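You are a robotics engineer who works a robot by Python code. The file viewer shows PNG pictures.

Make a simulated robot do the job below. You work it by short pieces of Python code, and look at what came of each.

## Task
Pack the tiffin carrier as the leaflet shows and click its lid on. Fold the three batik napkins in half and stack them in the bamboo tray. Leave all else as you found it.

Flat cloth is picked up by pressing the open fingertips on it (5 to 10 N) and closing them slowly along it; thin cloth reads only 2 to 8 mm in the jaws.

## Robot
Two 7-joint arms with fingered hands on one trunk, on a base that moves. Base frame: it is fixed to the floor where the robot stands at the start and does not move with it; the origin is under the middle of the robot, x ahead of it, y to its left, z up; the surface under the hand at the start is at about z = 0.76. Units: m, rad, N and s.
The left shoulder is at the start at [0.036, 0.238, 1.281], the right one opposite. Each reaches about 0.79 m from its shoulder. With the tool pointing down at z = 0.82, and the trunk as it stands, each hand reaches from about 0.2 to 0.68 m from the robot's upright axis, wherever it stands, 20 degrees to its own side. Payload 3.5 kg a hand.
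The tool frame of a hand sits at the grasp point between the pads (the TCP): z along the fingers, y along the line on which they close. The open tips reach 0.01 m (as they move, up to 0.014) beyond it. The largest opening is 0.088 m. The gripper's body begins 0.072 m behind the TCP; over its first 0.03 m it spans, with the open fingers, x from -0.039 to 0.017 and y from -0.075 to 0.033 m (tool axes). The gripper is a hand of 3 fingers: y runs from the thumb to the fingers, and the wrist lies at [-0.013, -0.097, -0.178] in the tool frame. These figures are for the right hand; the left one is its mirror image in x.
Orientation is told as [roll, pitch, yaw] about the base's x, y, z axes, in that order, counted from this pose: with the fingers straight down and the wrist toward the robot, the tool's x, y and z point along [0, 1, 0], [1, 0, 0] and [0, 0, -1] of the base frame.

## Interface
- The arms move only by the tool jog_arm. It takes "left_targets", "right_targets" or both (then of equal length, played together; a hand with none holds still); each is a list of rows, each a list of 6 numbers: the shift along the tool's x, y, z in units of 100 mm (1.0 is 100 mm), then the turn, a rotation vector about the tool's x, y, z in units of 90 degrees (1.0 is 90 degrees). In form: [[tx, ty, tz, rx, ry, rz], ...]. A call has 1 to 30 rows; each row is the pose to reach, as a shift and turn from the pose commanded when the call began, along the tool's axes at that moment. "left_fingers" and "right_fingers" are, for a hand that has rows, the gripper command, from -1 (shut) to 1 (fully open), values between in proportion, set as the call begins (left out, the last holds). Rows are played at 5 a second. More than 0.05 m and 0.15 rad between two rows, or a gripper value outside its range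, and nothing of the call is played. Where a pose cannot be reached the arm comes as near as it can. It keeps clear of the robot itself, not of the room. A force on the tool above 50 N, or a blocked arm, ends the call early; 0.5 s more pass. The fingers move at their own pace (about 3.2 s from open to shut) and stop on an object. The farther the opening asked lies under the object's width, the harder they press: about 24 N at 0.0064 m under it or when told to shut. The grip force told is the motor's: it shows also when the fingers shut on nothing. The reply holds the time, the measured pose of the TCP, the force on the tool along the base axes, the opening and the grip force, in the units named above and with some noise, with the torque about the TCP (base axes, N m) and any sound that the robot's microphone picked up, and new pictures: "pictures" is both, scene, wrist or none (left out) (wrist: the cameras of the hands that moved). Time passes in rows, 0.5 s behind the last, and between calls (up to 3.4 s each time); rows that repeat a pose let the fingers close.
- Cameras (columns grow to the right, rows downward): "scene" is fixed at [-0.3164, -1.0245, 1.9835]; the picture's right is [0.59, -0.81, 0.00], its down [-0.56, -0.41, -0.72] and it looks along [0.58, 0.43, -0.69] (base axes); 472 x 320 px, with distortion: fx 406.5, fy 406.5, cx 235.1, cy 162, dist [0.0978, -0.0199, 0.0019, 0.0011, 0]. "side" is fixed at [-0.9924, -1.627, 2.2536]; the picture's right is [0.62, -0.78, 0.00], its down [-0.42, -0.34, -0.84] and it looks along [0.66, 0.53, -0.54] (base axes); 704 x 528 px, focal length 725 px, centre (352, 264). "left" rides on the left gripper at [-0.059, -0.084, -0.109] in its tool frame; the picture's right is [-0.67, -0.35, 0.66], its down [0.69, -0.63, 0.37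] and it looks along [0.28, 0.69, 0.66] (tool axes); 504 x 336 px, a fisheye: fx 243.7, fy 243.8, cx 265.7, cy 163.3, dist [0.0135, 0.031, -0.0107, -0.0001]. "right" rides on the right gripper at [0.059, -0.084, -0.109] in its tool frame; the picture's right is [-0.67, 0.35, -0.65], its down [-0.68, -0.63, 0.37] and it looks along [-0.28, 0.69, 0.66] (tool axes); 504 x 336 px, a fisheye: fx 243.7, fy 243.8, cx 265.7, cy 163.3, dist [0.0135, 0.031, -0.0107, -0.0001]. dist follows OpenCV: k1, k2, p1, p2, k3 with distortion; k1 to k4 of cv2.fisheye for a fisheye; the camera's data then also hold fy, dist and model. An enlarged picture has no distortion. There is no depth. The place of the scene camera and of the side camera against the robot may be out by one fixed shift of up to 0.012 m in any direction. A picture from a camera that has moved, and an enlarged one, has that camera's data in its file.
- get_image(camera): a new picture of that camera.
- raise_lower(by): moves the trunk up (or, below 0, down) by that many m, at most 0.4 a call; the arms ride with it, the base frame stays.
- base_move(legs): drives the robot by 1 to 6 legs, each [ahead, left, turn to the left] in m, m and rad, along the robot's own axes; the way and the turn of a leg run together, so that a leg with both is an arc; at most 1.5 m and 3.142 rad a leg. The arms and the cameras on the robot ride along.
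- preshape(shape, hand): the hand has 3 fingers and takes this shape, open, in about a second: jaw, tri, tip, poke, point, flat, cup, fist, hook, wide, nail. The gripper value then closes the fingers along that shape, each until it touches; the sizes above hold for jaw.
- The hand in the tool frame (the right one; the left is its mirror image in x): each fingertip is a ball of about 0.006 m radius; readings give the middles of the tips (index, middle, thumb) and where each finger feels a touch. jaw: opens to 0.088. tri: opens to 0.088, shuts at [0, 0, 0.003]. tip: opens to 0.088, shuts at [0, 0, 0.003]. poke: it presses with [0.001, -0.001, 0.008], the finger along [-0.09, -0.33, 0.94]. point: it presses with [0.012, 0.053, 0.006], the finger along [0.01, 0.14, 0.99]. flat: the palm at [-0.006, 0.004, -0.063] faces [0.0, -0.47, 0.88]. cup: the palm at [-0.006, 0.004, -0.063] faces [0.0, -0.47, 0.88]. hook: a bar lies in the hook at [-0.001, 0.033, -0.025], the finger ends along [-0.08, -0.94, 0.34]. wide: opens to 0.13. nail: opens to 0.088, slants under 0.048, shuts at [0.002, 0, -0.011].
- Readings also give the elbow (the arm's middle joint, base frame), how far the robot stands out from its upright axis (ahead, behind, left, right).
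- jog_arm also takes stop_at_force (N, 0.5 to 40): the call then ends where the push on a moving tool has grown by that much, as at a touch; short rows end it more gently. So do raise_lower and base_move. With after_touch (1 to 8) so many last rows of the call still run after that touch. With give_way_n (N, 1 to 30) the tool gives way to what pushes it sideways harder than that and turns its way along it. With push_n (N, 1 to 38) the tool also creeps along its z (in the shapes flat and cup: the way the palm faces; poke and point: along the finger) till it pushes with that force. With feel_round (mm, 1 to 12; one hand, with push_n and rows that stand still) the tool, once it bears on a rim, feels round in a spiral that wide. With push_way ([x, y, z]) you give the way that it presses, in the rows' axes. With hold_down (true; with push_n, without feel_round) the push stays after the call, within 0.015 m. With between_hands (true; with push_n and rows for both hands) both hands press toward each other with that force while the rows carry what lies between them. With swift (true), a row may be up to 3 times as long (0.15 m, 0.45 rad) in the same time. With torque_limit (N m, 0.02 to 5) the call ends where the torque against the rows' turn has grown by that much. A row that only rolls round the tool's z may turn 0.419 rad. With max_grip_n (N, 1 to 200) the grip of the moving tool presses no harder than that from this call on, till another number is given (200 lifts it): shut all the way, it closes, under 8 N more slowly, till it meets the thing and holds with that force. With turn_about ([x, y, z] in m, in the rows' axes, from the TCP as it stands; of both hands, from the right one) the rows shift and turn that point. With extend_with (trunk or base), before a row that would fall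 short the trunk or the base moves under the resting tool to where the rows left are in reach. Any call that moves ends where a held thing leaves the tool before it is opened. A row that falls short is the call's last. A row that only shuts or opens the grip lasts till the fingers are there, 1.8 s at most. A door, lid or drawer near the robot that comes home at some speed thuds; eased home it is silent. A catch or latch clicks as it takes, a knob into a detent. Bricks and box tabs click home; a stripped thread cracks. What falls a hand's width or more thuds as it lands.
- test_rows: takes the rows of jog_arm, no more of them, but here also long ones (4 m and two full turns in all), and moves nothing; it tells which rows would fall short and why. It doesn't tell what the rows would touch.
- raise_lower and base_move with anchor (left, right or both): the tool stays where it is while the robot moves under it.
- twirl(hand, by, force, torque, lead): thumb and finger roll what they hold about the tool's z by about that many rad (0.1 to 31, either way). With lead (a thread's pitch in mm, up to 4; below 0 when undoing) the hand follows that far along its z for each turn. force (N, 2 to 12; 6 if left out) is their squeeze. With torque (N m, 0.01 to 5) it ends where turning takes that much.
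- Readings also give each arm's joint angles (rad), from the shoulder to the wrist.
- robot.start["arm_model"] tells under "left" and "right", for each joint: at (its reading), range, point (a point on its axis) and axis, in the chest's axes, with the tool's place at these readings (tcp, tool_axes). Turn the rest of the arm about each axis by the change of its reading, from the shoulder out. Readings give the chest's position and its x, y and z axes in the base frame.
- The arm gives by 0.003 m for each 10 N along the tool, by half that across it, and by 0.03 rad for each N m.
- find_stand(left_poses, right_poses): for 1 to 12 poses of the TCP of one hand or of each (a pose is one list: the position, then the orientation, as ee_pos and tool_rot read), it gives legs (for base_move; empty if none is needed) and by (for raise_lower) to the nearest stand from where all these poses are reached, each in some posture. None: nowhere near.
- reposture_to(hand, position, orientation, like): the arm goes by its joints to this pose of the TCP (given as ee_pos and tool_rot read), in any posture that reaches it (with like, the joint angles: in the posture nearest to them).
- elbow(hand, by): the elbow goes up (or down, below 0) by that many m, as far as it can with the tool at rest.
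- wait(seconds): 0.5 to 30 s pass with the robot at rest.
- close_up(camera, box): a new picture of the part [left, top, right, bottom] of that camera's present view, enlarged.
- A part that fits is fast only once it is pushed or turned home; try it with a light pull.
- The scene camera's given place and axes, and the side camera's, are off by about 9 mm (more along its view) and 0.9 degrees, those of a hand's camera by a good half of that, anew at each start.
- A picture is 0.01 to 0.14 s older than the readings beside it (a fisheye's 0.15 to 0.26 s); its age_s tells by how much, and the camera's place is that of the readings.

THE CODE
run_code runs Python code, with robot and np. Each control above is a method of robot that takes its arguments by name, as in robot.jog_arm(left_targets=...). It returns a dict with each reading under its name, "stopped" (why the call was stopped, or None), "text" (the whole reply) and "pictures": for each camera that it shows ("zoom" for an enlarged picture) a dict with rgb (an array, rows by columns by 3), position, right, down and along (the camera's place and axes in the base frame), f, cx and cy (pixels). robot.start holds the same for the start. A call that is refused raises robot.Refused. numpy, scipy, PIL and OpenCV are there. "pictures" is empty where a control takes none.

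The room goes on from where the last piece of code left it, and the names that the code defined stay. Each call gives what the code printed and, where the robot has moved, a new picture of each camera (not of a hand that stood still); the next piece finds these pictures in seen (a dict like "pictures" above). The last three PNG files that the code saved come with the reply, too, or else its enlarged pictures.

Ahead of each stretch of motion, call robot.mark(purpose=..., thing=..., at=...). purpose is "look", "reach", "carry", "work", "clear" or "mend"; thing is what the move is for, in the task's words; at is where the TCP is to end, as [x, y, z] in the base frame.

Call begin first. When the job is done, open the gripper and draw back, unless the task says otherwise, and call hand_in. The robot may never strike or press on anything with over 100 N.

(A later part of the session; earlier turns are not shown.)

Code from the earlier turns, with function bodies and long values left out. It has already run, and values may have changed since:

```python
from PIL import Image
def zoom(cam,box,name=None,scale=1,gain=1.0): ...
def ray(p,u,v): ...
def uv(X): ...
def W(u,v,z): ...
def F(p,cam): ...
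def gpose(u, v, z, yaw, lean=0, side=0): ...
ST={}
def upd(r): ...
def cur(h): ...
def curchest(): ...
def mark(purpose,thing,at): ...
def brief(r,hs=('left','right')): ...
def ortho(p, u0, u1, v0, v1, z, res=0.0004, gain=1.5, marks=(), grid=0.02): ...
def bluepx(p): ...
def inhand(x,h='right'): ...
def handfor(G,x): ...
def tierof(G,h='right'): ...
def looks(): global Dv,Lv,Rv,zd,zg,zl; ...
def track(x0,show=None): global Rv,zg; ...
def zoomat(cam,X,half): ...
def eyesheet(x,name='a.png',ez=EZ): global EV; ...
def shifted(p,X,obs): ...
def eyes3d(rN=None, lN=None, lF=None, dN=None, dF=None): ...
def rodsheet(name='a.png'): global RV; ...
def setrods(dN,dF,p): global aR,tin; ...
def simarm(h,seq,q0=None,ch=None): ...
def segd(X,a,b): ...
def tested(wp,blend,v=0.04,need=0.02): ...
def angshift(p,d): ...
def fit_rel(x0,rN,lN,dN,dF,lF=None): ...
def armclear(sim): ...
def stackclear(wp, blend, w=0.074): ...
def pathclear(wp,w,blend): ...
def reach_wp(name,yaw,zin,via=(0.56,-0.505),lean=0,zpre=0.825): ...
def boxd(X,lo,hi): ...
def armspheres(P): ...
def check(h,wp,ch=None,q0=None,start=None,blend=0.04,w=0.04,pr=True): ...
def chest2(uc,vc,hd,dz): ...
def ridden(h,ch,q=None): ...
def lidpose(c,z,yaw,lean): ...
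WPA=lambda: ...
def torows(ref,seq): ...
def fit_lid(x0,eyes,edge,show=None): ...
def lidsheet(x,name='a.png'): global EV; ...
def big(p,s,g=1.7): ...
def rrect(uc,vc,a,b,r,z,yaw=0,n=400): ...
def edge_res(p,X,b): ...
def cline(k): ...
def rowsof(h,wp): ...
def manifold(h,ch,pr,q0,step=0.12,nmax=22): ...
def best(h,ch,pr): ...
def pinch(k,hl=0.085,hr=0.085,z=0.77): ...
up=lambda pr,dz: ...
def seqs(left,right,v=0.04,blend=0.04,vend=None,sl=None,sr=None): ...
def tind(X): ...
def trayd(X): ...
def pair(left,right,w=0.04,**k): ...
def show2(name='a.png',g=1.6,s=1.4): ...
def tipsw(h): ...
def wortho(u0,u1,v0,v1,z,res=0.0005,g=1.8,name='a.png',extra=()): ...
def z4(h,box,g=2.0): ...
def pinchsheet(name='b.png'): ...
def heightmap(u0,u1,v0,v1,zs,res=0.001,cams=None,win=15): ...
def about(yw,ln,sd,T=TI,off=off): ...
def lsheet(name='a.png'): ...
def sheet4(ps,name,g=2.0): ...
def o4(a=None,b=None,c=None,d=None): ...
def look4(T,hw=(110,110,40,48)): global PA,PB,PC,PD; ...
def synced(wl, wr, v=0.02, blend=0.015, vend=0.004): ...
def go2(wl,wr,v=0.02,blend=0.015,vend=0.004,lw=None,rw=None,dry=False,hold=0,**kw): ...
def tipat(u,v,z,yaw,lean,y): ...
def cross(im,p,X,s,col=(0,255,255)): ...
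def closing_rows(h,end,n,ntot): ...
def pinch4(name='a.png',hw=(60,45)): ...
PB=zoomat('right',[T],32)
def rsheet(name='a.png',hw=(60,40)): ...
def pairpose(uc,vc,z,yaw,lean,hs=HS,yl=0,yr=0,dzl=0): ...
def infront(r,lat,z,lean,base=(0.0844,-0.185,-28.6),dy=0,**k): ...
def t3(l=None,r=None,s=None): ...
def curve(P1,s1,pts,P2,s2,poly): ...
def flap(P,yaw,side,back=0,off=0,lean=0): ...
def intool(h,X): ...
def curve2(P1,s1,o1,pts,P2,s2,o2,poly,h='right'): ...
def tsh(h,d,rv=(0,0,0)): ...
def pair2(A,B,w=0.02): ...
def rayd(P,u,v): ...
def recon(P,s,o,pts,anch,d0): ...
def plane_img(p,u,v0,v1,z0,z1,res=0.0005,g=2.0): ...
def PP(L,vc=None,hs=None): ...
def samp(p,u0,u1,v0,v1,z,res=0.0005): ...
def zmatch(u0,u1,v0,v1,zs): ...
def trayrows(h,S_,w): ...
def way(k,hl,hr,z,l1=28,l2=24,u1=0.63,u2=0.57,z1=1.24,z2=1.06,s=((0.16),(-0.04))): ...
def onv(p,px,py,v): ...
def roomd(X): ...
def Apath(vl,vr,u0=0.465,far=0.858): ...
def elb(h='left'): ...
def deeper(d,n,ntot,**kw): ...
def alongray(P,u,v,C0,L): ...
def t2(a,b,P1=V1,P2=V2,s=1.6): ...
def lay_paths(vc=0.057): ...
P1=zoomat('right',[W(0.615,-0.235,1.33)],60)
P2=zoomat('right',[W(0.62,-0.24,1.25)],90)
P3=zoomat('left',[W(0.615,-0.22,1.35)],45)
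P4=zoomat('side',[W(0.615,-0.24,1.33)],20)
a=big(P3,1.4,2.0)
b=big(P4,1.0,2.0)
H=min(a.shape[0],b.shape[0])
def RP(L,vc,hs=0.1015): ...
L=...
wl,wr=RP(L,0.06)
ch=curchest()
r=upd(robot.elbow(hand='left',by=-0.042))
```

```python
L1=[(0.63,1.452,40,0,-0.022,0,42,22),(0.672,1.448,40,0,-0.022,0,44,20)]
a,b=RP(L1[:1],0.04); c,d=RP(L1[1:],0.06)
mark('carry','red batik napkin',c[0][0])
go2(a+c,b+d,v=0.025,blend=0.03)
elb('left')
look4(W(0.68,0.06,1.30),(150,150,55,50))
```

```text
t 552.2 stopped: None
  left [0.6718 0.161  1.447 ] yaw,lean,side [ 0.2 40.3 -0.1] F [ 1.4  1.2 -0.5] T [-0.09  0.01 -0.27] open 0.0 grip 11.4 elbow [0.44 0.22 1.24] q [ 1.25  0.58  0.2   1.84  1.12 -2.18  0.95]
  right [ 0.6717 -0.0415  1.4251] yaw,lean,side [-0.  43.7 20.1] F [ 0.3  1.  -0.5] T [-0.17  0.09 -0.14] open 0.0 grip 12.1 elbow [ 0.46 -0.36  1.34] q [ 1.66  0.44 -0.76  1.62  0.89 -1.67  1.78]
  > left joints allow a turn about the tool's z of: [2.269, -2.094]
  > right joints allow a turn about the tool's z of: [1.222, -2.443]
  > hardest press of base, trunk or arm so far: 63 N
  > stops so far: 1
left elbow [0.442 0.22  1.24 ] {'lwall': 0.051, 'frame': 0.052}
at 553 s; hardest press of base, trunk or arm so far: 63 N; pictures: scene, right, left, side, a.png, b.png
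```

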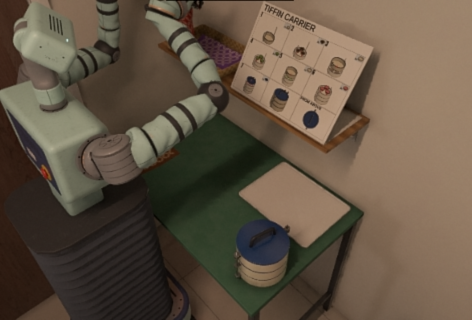

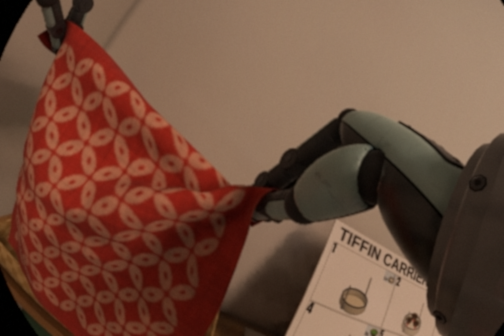

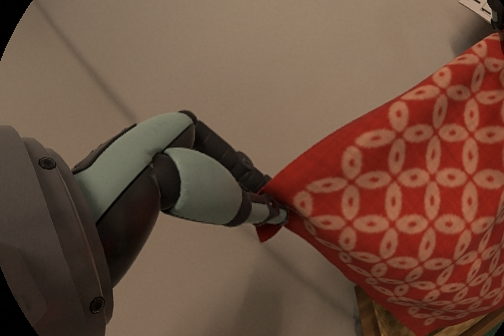

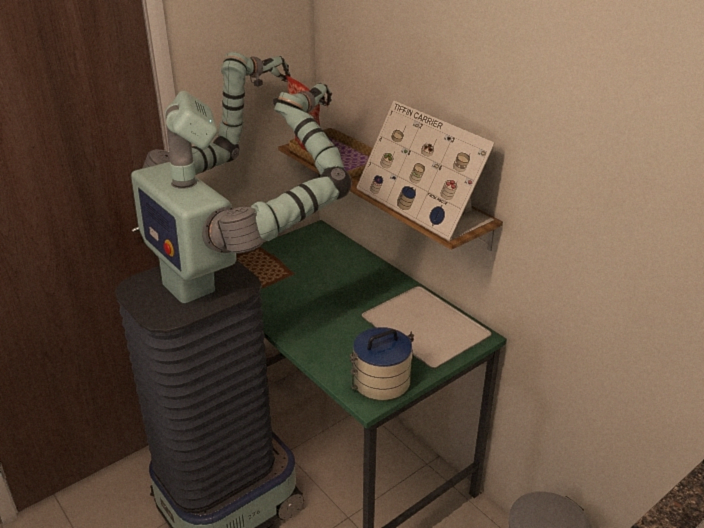

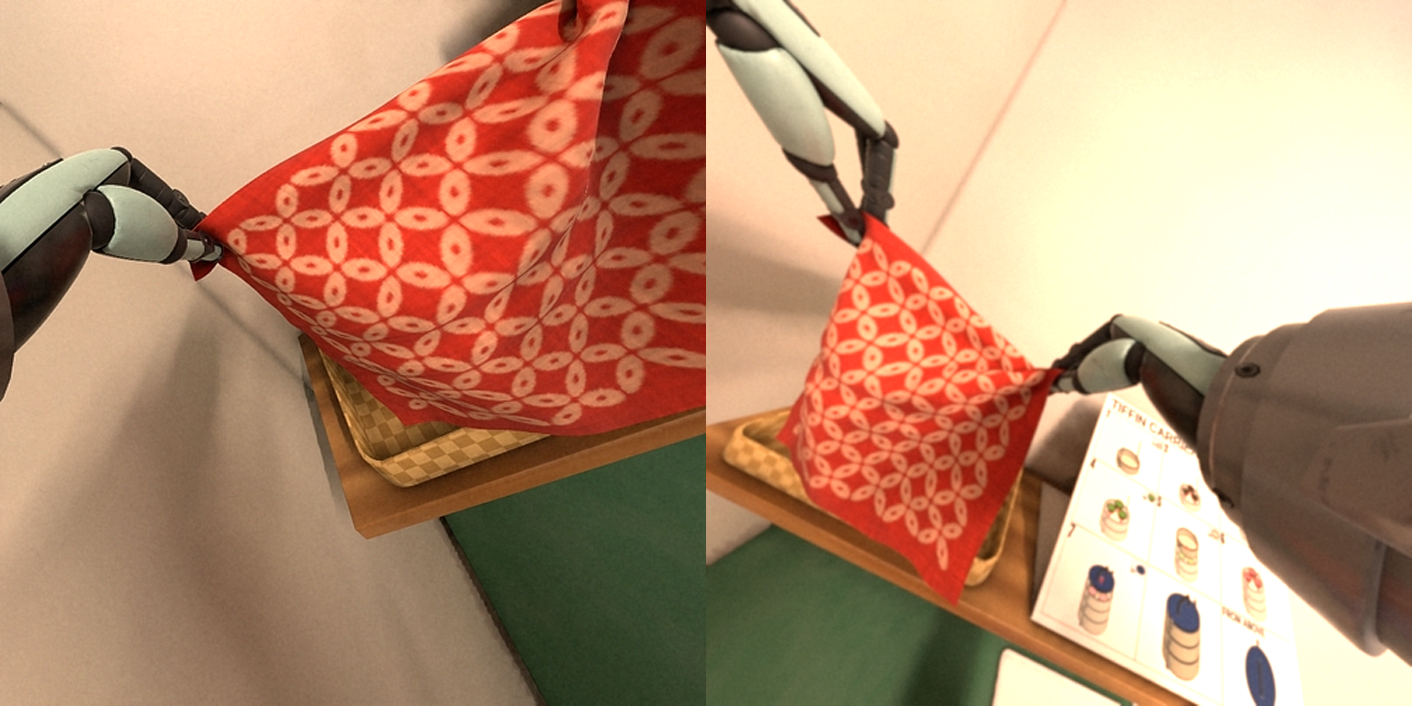

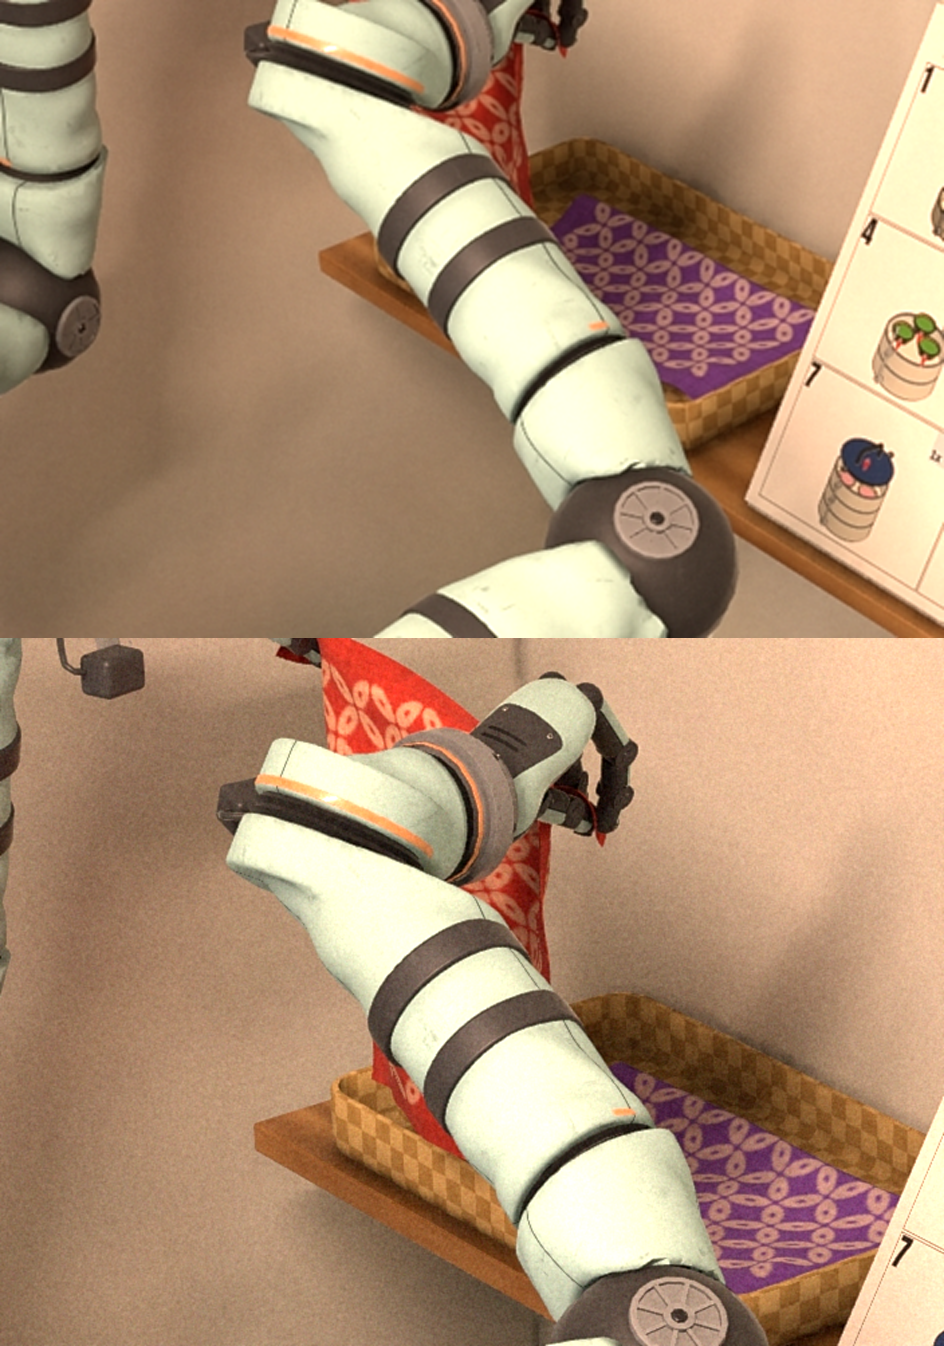

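```python
BL=o4((411,424),(778,440),None,(373,1080)); print('BL',BL)
o,d=ray(PB,(955-706)/1.4,605/1.4); pR=cur('right')[0]; pL=cur('left')[0]
for t in np.arange(0.24,0.34,0.01): X=o+t*d; print(round(t,2),uv(X).round(3),'dR',round(np.linalg.norm(X-pR),3),'dL',round(np.linalg.norm(X-pL),3),'dBL',round(np.linalg.norm(uv(X)-BL[0]),3))
PA2=zoomat('left',[W(0.67,0.02,1.22)],110); PB2=zoomat('right',[W(0.67,0.05,1.23)],90)
Image.fromarray(np.hstack([big(PA2,1.4,2.2),big(PB2,1.4,2.2)])).save('a.png')
```

```text
BL (array([0.6956, 0.1688, 1.2184]), [0.004, 0.0014, 0.0035])
0.24 [ 0.639 -0.061  1.246] dR 0.183 dL 0.301 dBL 0.238
0.25 [ 0.644 -0.062  1.237] dR 0.191 dL 0.308 dBL 0.238
0.26 [ 0.649 -0.064  1.229] dR 0.199 dL 0.314 dBL 0.238
0.27 [ 0.654 -0.065  1.22 ] dR 0.207 dL 0.321 dBL 0.238
0.28 [ 0.658 -0.067  1.211] dR 0.216 dL 0.328 dBL 0.239
0.29 [ 0.663 -0.069  1.203] dR 0.224 dL 0.335 dBL 0.24
0.3 [ 0.668 -0.07   1.194] dR 0.233 dL 0.343 dBL 0.242
0.31 [ 0.673 -0.072  1.185] dR 0.242 dL 0.35 dBL 0.244
0.32 [ 0.678 -0.073  1.177] dR 0.25 dL 0.358 dBL 0.246
0.33 [ 0.682 -0.075  1.168] dR 0.259 dL 0.365 dBL 0.249
0.34 [ 0.687 -0.076  1.16 ] dR 0.268 dL 0.373 dBL 0.252
at 553 s; hardest press of base, trunk or arm so far: 63 N; pictures: a.png
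```

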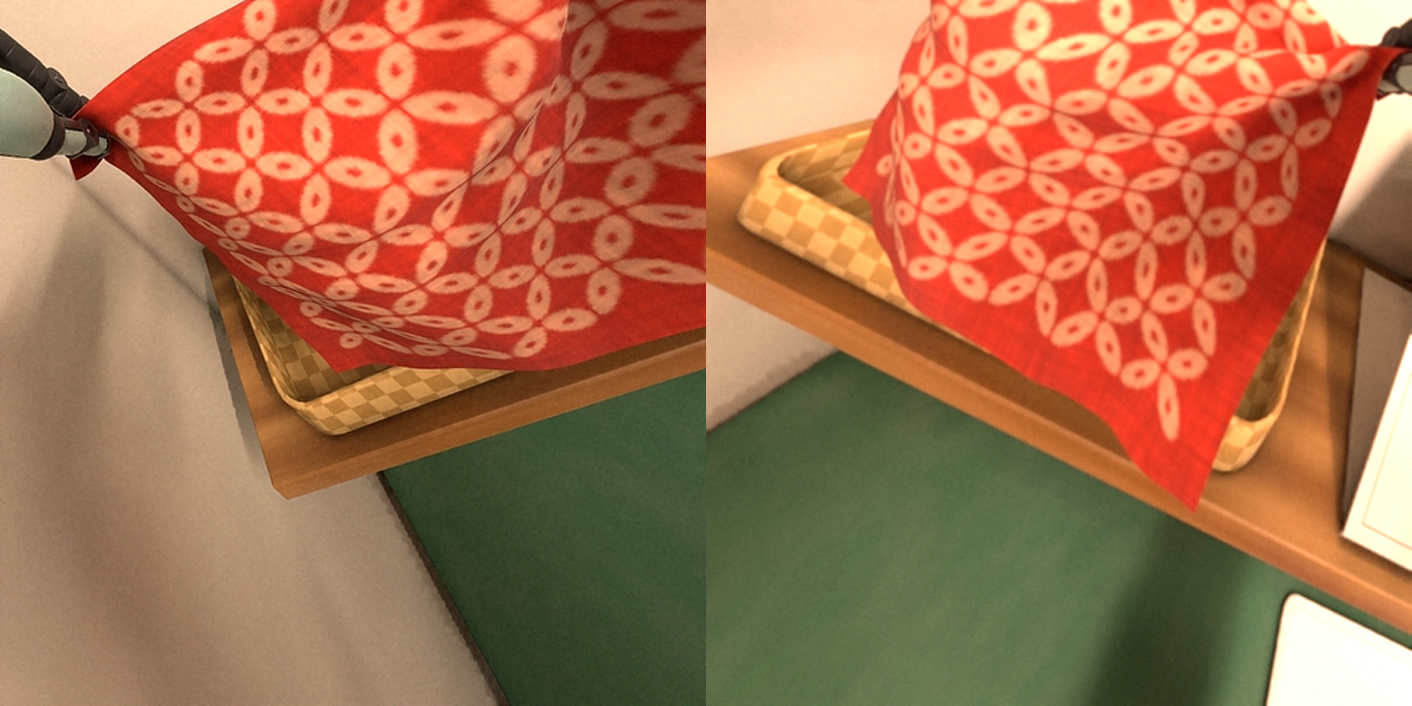

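```python
L2=[(0.662,1.412,40,0,-0.022,0,44,20),(0.72,1.396,40,-0.002,-0.022,0,44,18),(0.84,1.335,42,-0.008,-0.02,0,46,15),(0.864,1.298,42,-0.006,-0.02,0,46,15)]
a,b=RP(L2,0.062)
check('left',a,w=0.01); check('right',b,w=0.01)
A,B=go2(a,b,v=0.016,blend=0.015,dry=True)
```

```text
left arm {'lwall': 0.047, 'frame': 0.046} hand {'bwall': 0.027} err 0.0001 margin 0.61(j4) |q6|min 1.05 q [ 1.15  0.51 -0.02  1.16  0.59 -1.05  0.46] elbow [0.44 0.2  1.2 ]
right arm {'board': 0.021} hand {'bwall': 0.032, 'board': 0.031} err 0.0001 margin 0.58(j2) |q6|min 0.76 q [ 1.63  0.18 -1.06  0.7   0.37 -0.76  1.6 ] elbow [ 0.45 -0.29  1.3 ]
20 rows; span 0.204 0.204
every row is in reach
at 553 s; hardest press of base, trunk or arm so far: 63 N; pictures: scene, side
```

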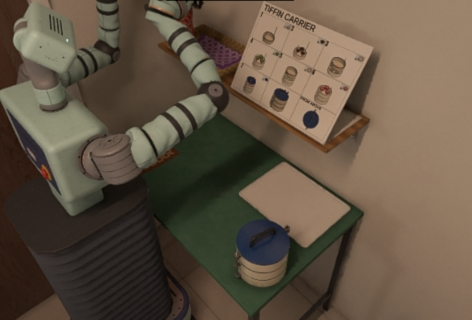

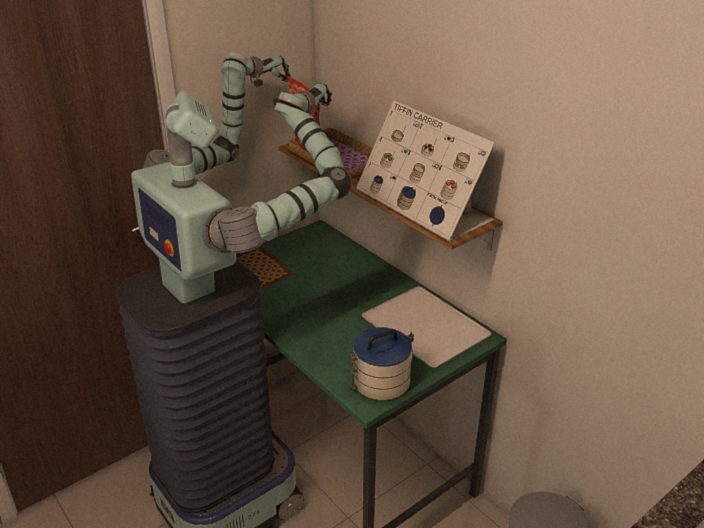

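```python
mark('work','red batik napkin',a[-1][0])
go2(a,b,v=0.016,blend=0.015)
elb('left')
ps=F(zoom('side',[310,120,385,185]),'side'); pc=F(zoom('scene',[175,10,255,80]),'scene')
Image.fromarray(np.hstack([ortho(ps,0.68,0.91,-0.12,0.24,1.175,0.0005,2.2,grid=0.04),ortho(pc,0.68,0.91,-0.12,0.24,1.175,0.0005,2.2,grid=0.04)])).save('b.png')
Image.fromarray(np.vstack([big(ps,1.341,2.2)[:,:900],big(pc,2,2.2)[:,:900]])).save('c.png')
wortho(0.68,0.91,-0.12,0.24,1.175)
```

```text
t 557.2 stopped: None
  left [0.8628 0.1639 1.2975] yaw,lean,side [ 0.1 41.5 -0.2] F [-0.2  0.1  0.6] T [-0.09  0.04 -0.01] open 0.0 grip 12.2 elbow [0.44 0.2  1.2 ] q [ 1.14  0.52 -0.01  1.18  0.61 -1.08  0.47]
  right [ 0.8593 -0.0398  1.2788] yaw,lean,side [ 0.4 46.  14.4] F [-0.4  1.9  0. ] T [-0.23  0.07 -0.14] open 0.0 grip 12.2 elbow [ 0.45 -0.29  1.3 ] q [ 1.63  0.17 -1.04  0.71  0.37 -0.77  1.59]
  > left joints allow a turn about the tool's z of: [1.047, -1.571]
  > right joints allow a turn about the tool's z of: [0.349, -0.524]
  > hardest press of base, trunk or arm so far: 63 N
  > stops so far: 1
left elbow [0.438 0.206 1.201] {'lwall': 0.065, 'frame': 0.061}
at 557 s; hardest press of base, trunk or arm so far: 63 N; pictures: scene, right, left, side, b.png, c.png, a.png
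```

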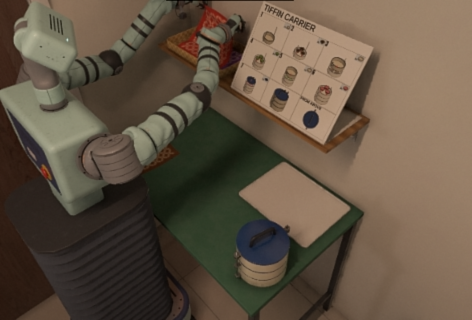

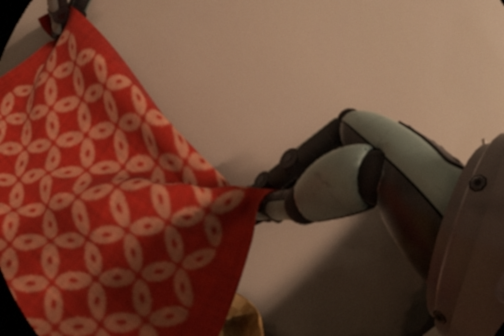

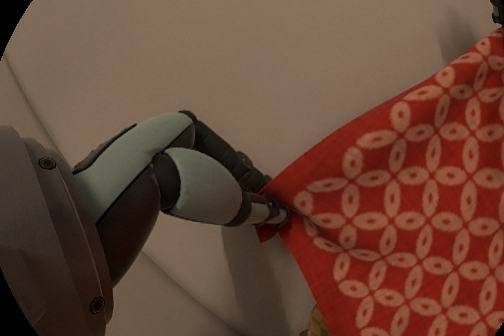

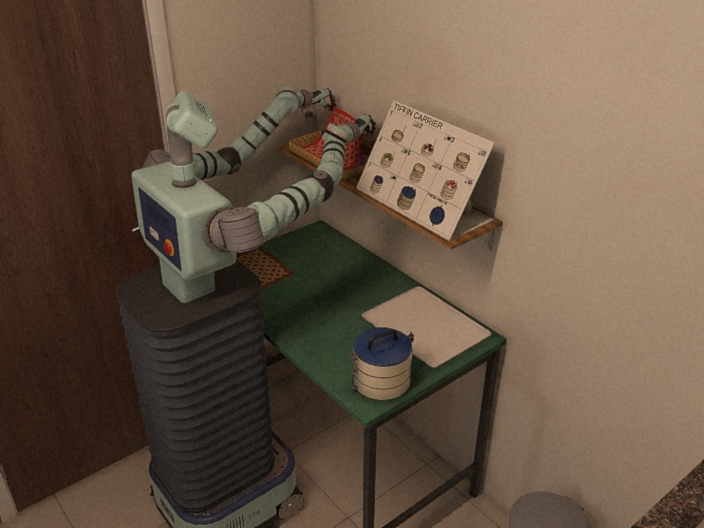

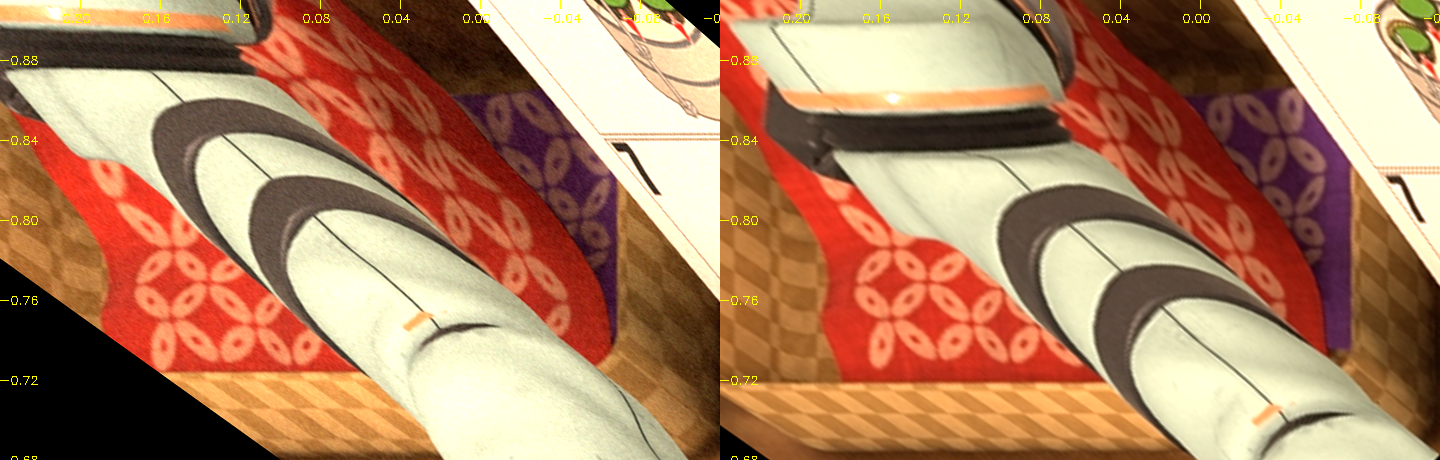

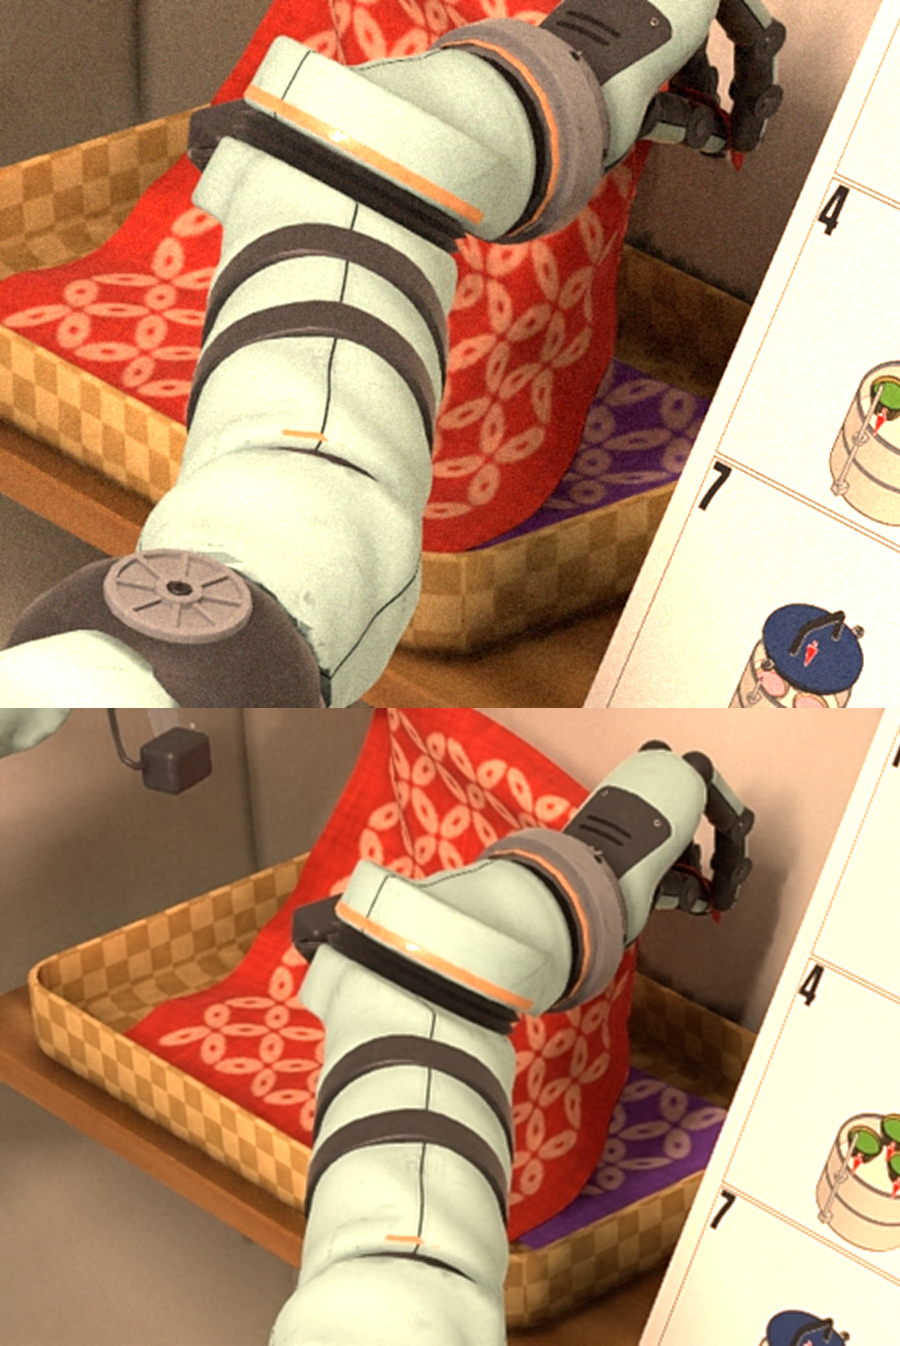

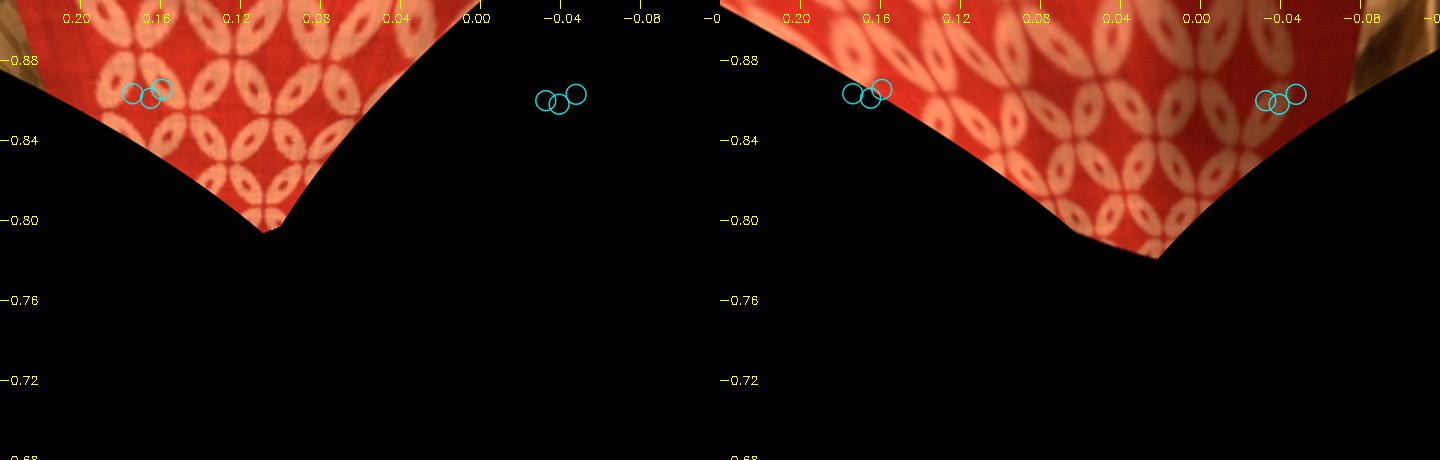

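```python
L3=[(0.864,1.340,42,-0.005,-0.02,0,46,15),(0.864,1.285,42,-0.005,-0.017,0,46,15)]
a,b=RP(L3,0.054)
check('left',a,w=0.01,blend=0.005); check('right',b,w=0.01,blend=0.005)
A,B=go2(a,b,v=0.012,blend=0.002,dry=True)
print([round(x[0][2],3) for x in A])
```

```text
left arm {'lwall': 0.068, 'frame': 0.064} hand {'bwall': 0.027} err 0.0001 margin 0.90(j2) |q6|min 1.04 q [ 1.12  0.49 -0.03  1.18  0.56 -1.04  0.48] elbow [0.44 0.2  1.19]
right arm {'board': 0.015} hand {'bwall': 0.03, 'board': 0.023} err 0.0001 margin 0.58(j2) |q6|min 0.76 q [ 1.59  0.2  -1.05  0.75  0.34 -0.77  1.61] elbow [ 0.46 -0.3   1.29]
10 rows; span 0.204 0.204
every row is in reach
[np.float64(1.305), np.float64(1.316), np.float64(1.328), np.float64(1.339), np.float64(1.329), np.float64(1.317), np.float64(1.305), np.float64(1.295), np.float64(1.288), np.float64(1.285)]
at 557 s; hardest press of base, trunk or arm so far: 63 N; pictures: scene, side
```

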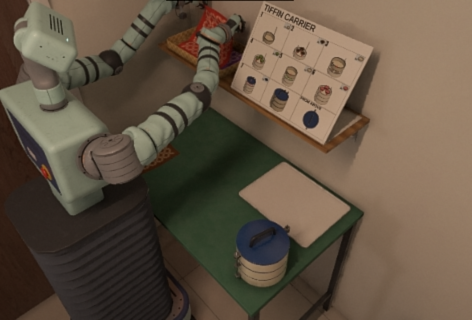

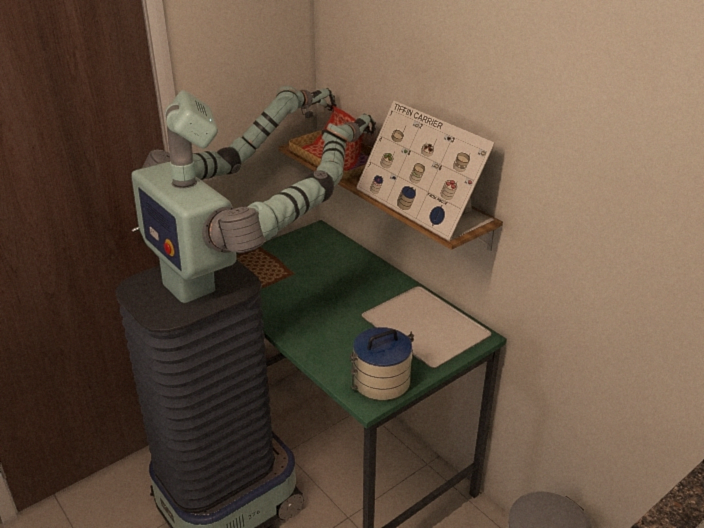

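```python
def traylook(z=1.175):
    global ps,pc
    ps=F(zoom('side',[300,115,385,185]),'side'); pc=F(zoom('scene',[165,10,255,80]),'scene')
    Image.fromarray(np.hstack([ortho(ps,0.68,0.91,-0.12,0.24,z,0.0005,2.2,grid=0.04),ortho(pc,0.68,0.91,-0.12,0.24,z,0.0005,2.2,grid=0.04)])).save('b.png')
    Image.fromarray(np.vstack([big(ps,1.341,2.2)[:,:900],big(pc,2,2.2)[:,:900]])).save('c.png')
a,b=RP(L3[:1],0.056)
mark('work','red batik napkin',a[-1][0])
go2(a,b,v=0.012,blend=0.002)
traylook()
```

```text
t 559.5 stopped: None
  left [0.8647 0.1578 1.3399] yaw,lean,side [-0.1 42.3  0.1] F [ 0.3 -1.5 -0.9] T [ 0.02 -0.14  0.08] open 0.0 grip 12.3 elbow [0.45 0.2  1.23] q [ 1.24  0.52 -0.01  1.13  0.62 -1.12  0.47]
  right [ 0.8579 -0.0459  1.3201] yaw,lean,side [ 0.1 46.3 14.8] F [ 0.5  2.1 -1.8] T [-0.08  0.07 -0.36] open 0.0 grip 11.7 elbow [ 0.45 -0.29  1.32] q [ 1.69  0.2  -1.    0.71  0.46 -0.8   1.5 ]
  > left joints allow a turn about the tool's z of: [0.873, -1.396]
  > right joints allow a turn about the tool's z of: [0.349, -0.524]
  > hardest press of base, trunk or arm so far: 63 N
  > stops so far: 1
at 560 s; hardest press of base, trunk or arm so far: 63 N; pictures: scene, right, left, side, b.png, c.png
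```

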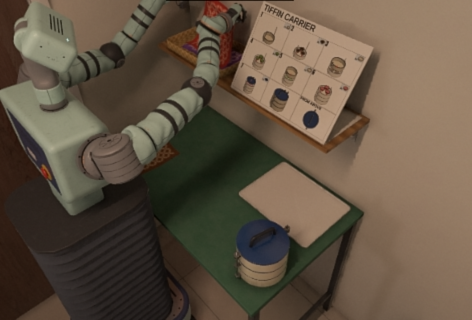

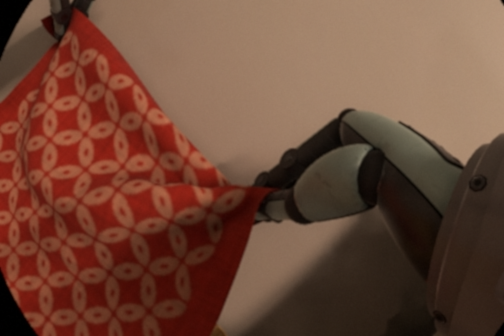

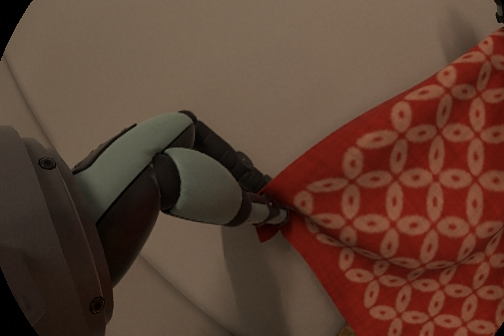

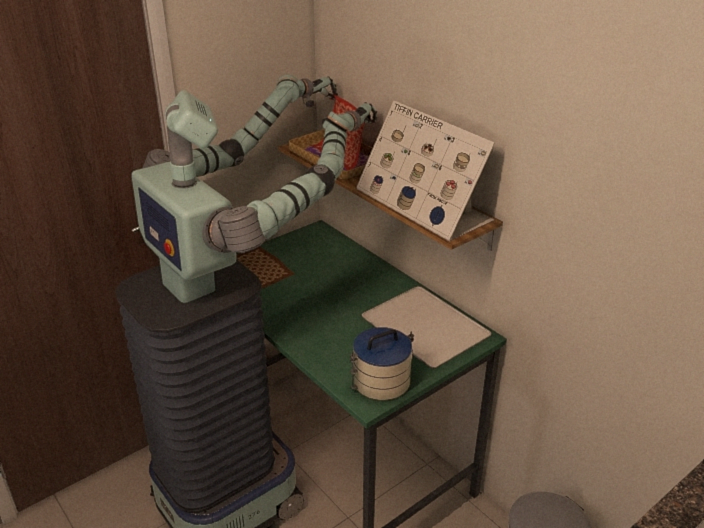

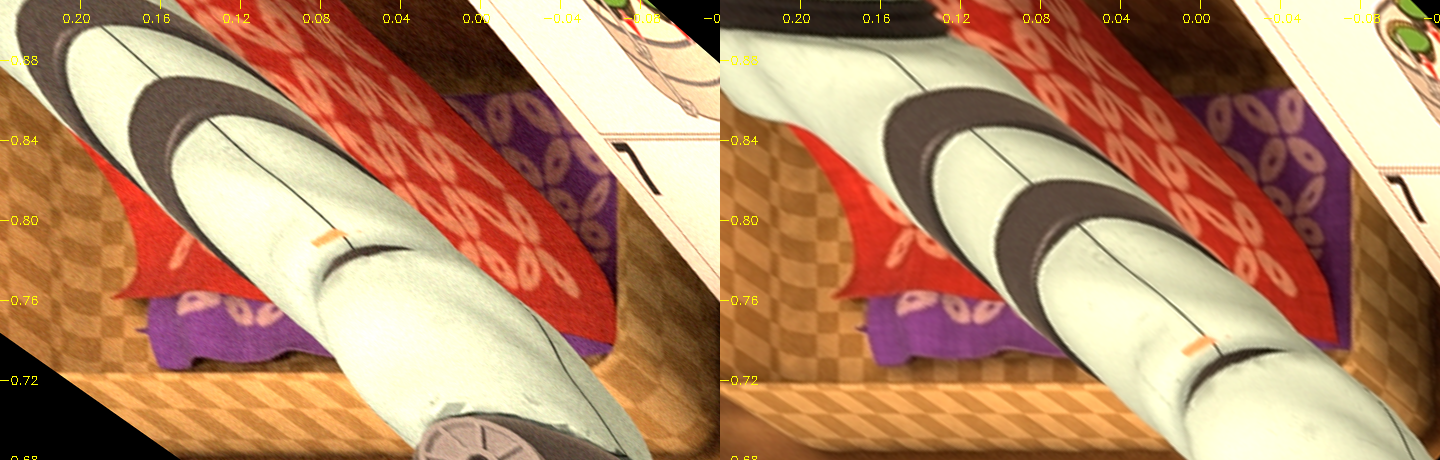

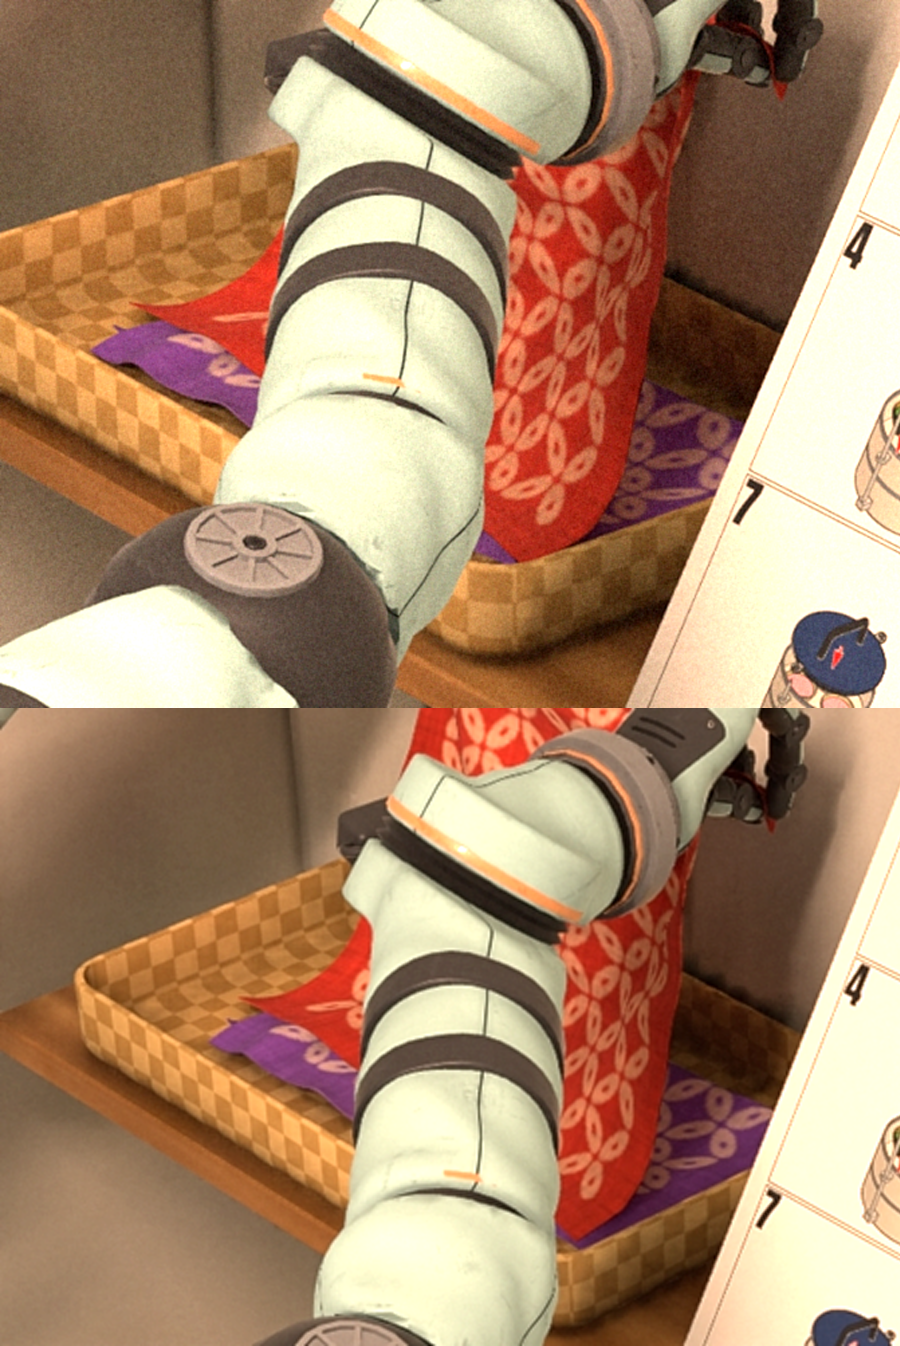

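```python
L4=[(0.864,1.278,42,-0.006,-0.014,0,46,15),(0.840,1.257,35,-0.005,-0.009,0,40,15),(0.814,1.234,28,-0.005,-0.004,0,35,15),(0.802,1.206,23,-0.006,0.002,0,31,15)]
a=[];b=[]
for l,vc in zip(L4,(0.056,0.058,0.06,0.06)):
    x,y=RP([l],vc); a+=x; b+=y
check('left',a,w=0.01,blend=0.01); check('right',b,w=0.01,blend=0.01)
A,B=go2(a,b,v=0.012,blend=0.01,dry=True)
print(trayrows('left',A,0.01).min(),trayrows('right',B,0.01).min())
mark('work','red batik napkin',a[-1][0])
go2(a,b,v=0.012,blend=0.01)
traylook(); wortho(0.70,0.91,-0.12,0.24,1.183)
```

```text
left arm {'lwall': 0.062, 'frame': 0.055} hand {'bwall': 0.026, 'shelf': 0.03} err 0.0002 margin 0.88(j2) |q6|min 1.05 q [ 0.99  0.48  0.02  1.38  0.78 -1.53  0.62] elbow [0.42 0.21 1.16]
right arm {'board': 0.017} hand {'bwall': 0.032, 'shelf': 0.031, 'board': 0.025} err 0.0001 margin 0.60(j2) |q6|min 0.77 q [ 1.46  0.27 -0.97  1.1   0.64 -1.15  1.59] elbow [ 0.46 -0.33  1.25]
16 rows; span 0.203 0.205
every row is in reach
0.044 0.043
t 563.3 stopped: None
  left [0.8015 0.1609 1.2057] yaw,lean,side [ 0.  22.9  0.1] F [1.1 1.2 0.7] T [ 0.06  0.09 -0.13] open 0.0 grip 12.5 elbow [0.42 0.21 1.16] q [ 0.98  0.48  0.03  1.39  0.78 -1.54  0.62]
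  right [ 0.7958 -0.0414  1.2077] yaw,lean,side [ 0.  30.7 15.3] F [1.3 0.5 0.5] T [-0.19  0.08  0.28] open 0.0 grip 12.2 elbow [ 0.46 -0.33  1.26] q [ 1.48  0.28 -1.    1.1   0.66 -1.14  1.62]
  > left joints allow a turn about the tool's z of: [1.396, -1.745]
  > right joints allow a turn about the tool's z of: [0.873, -0.698]
  > hardest press of base, trunk or arm so far: 63 N
  > stops so far: 1
at 563 s; hardest press of base, trunk or arm so far: 63 N; pictures: scene, right, left, side, b.png, c.png, a.png
```

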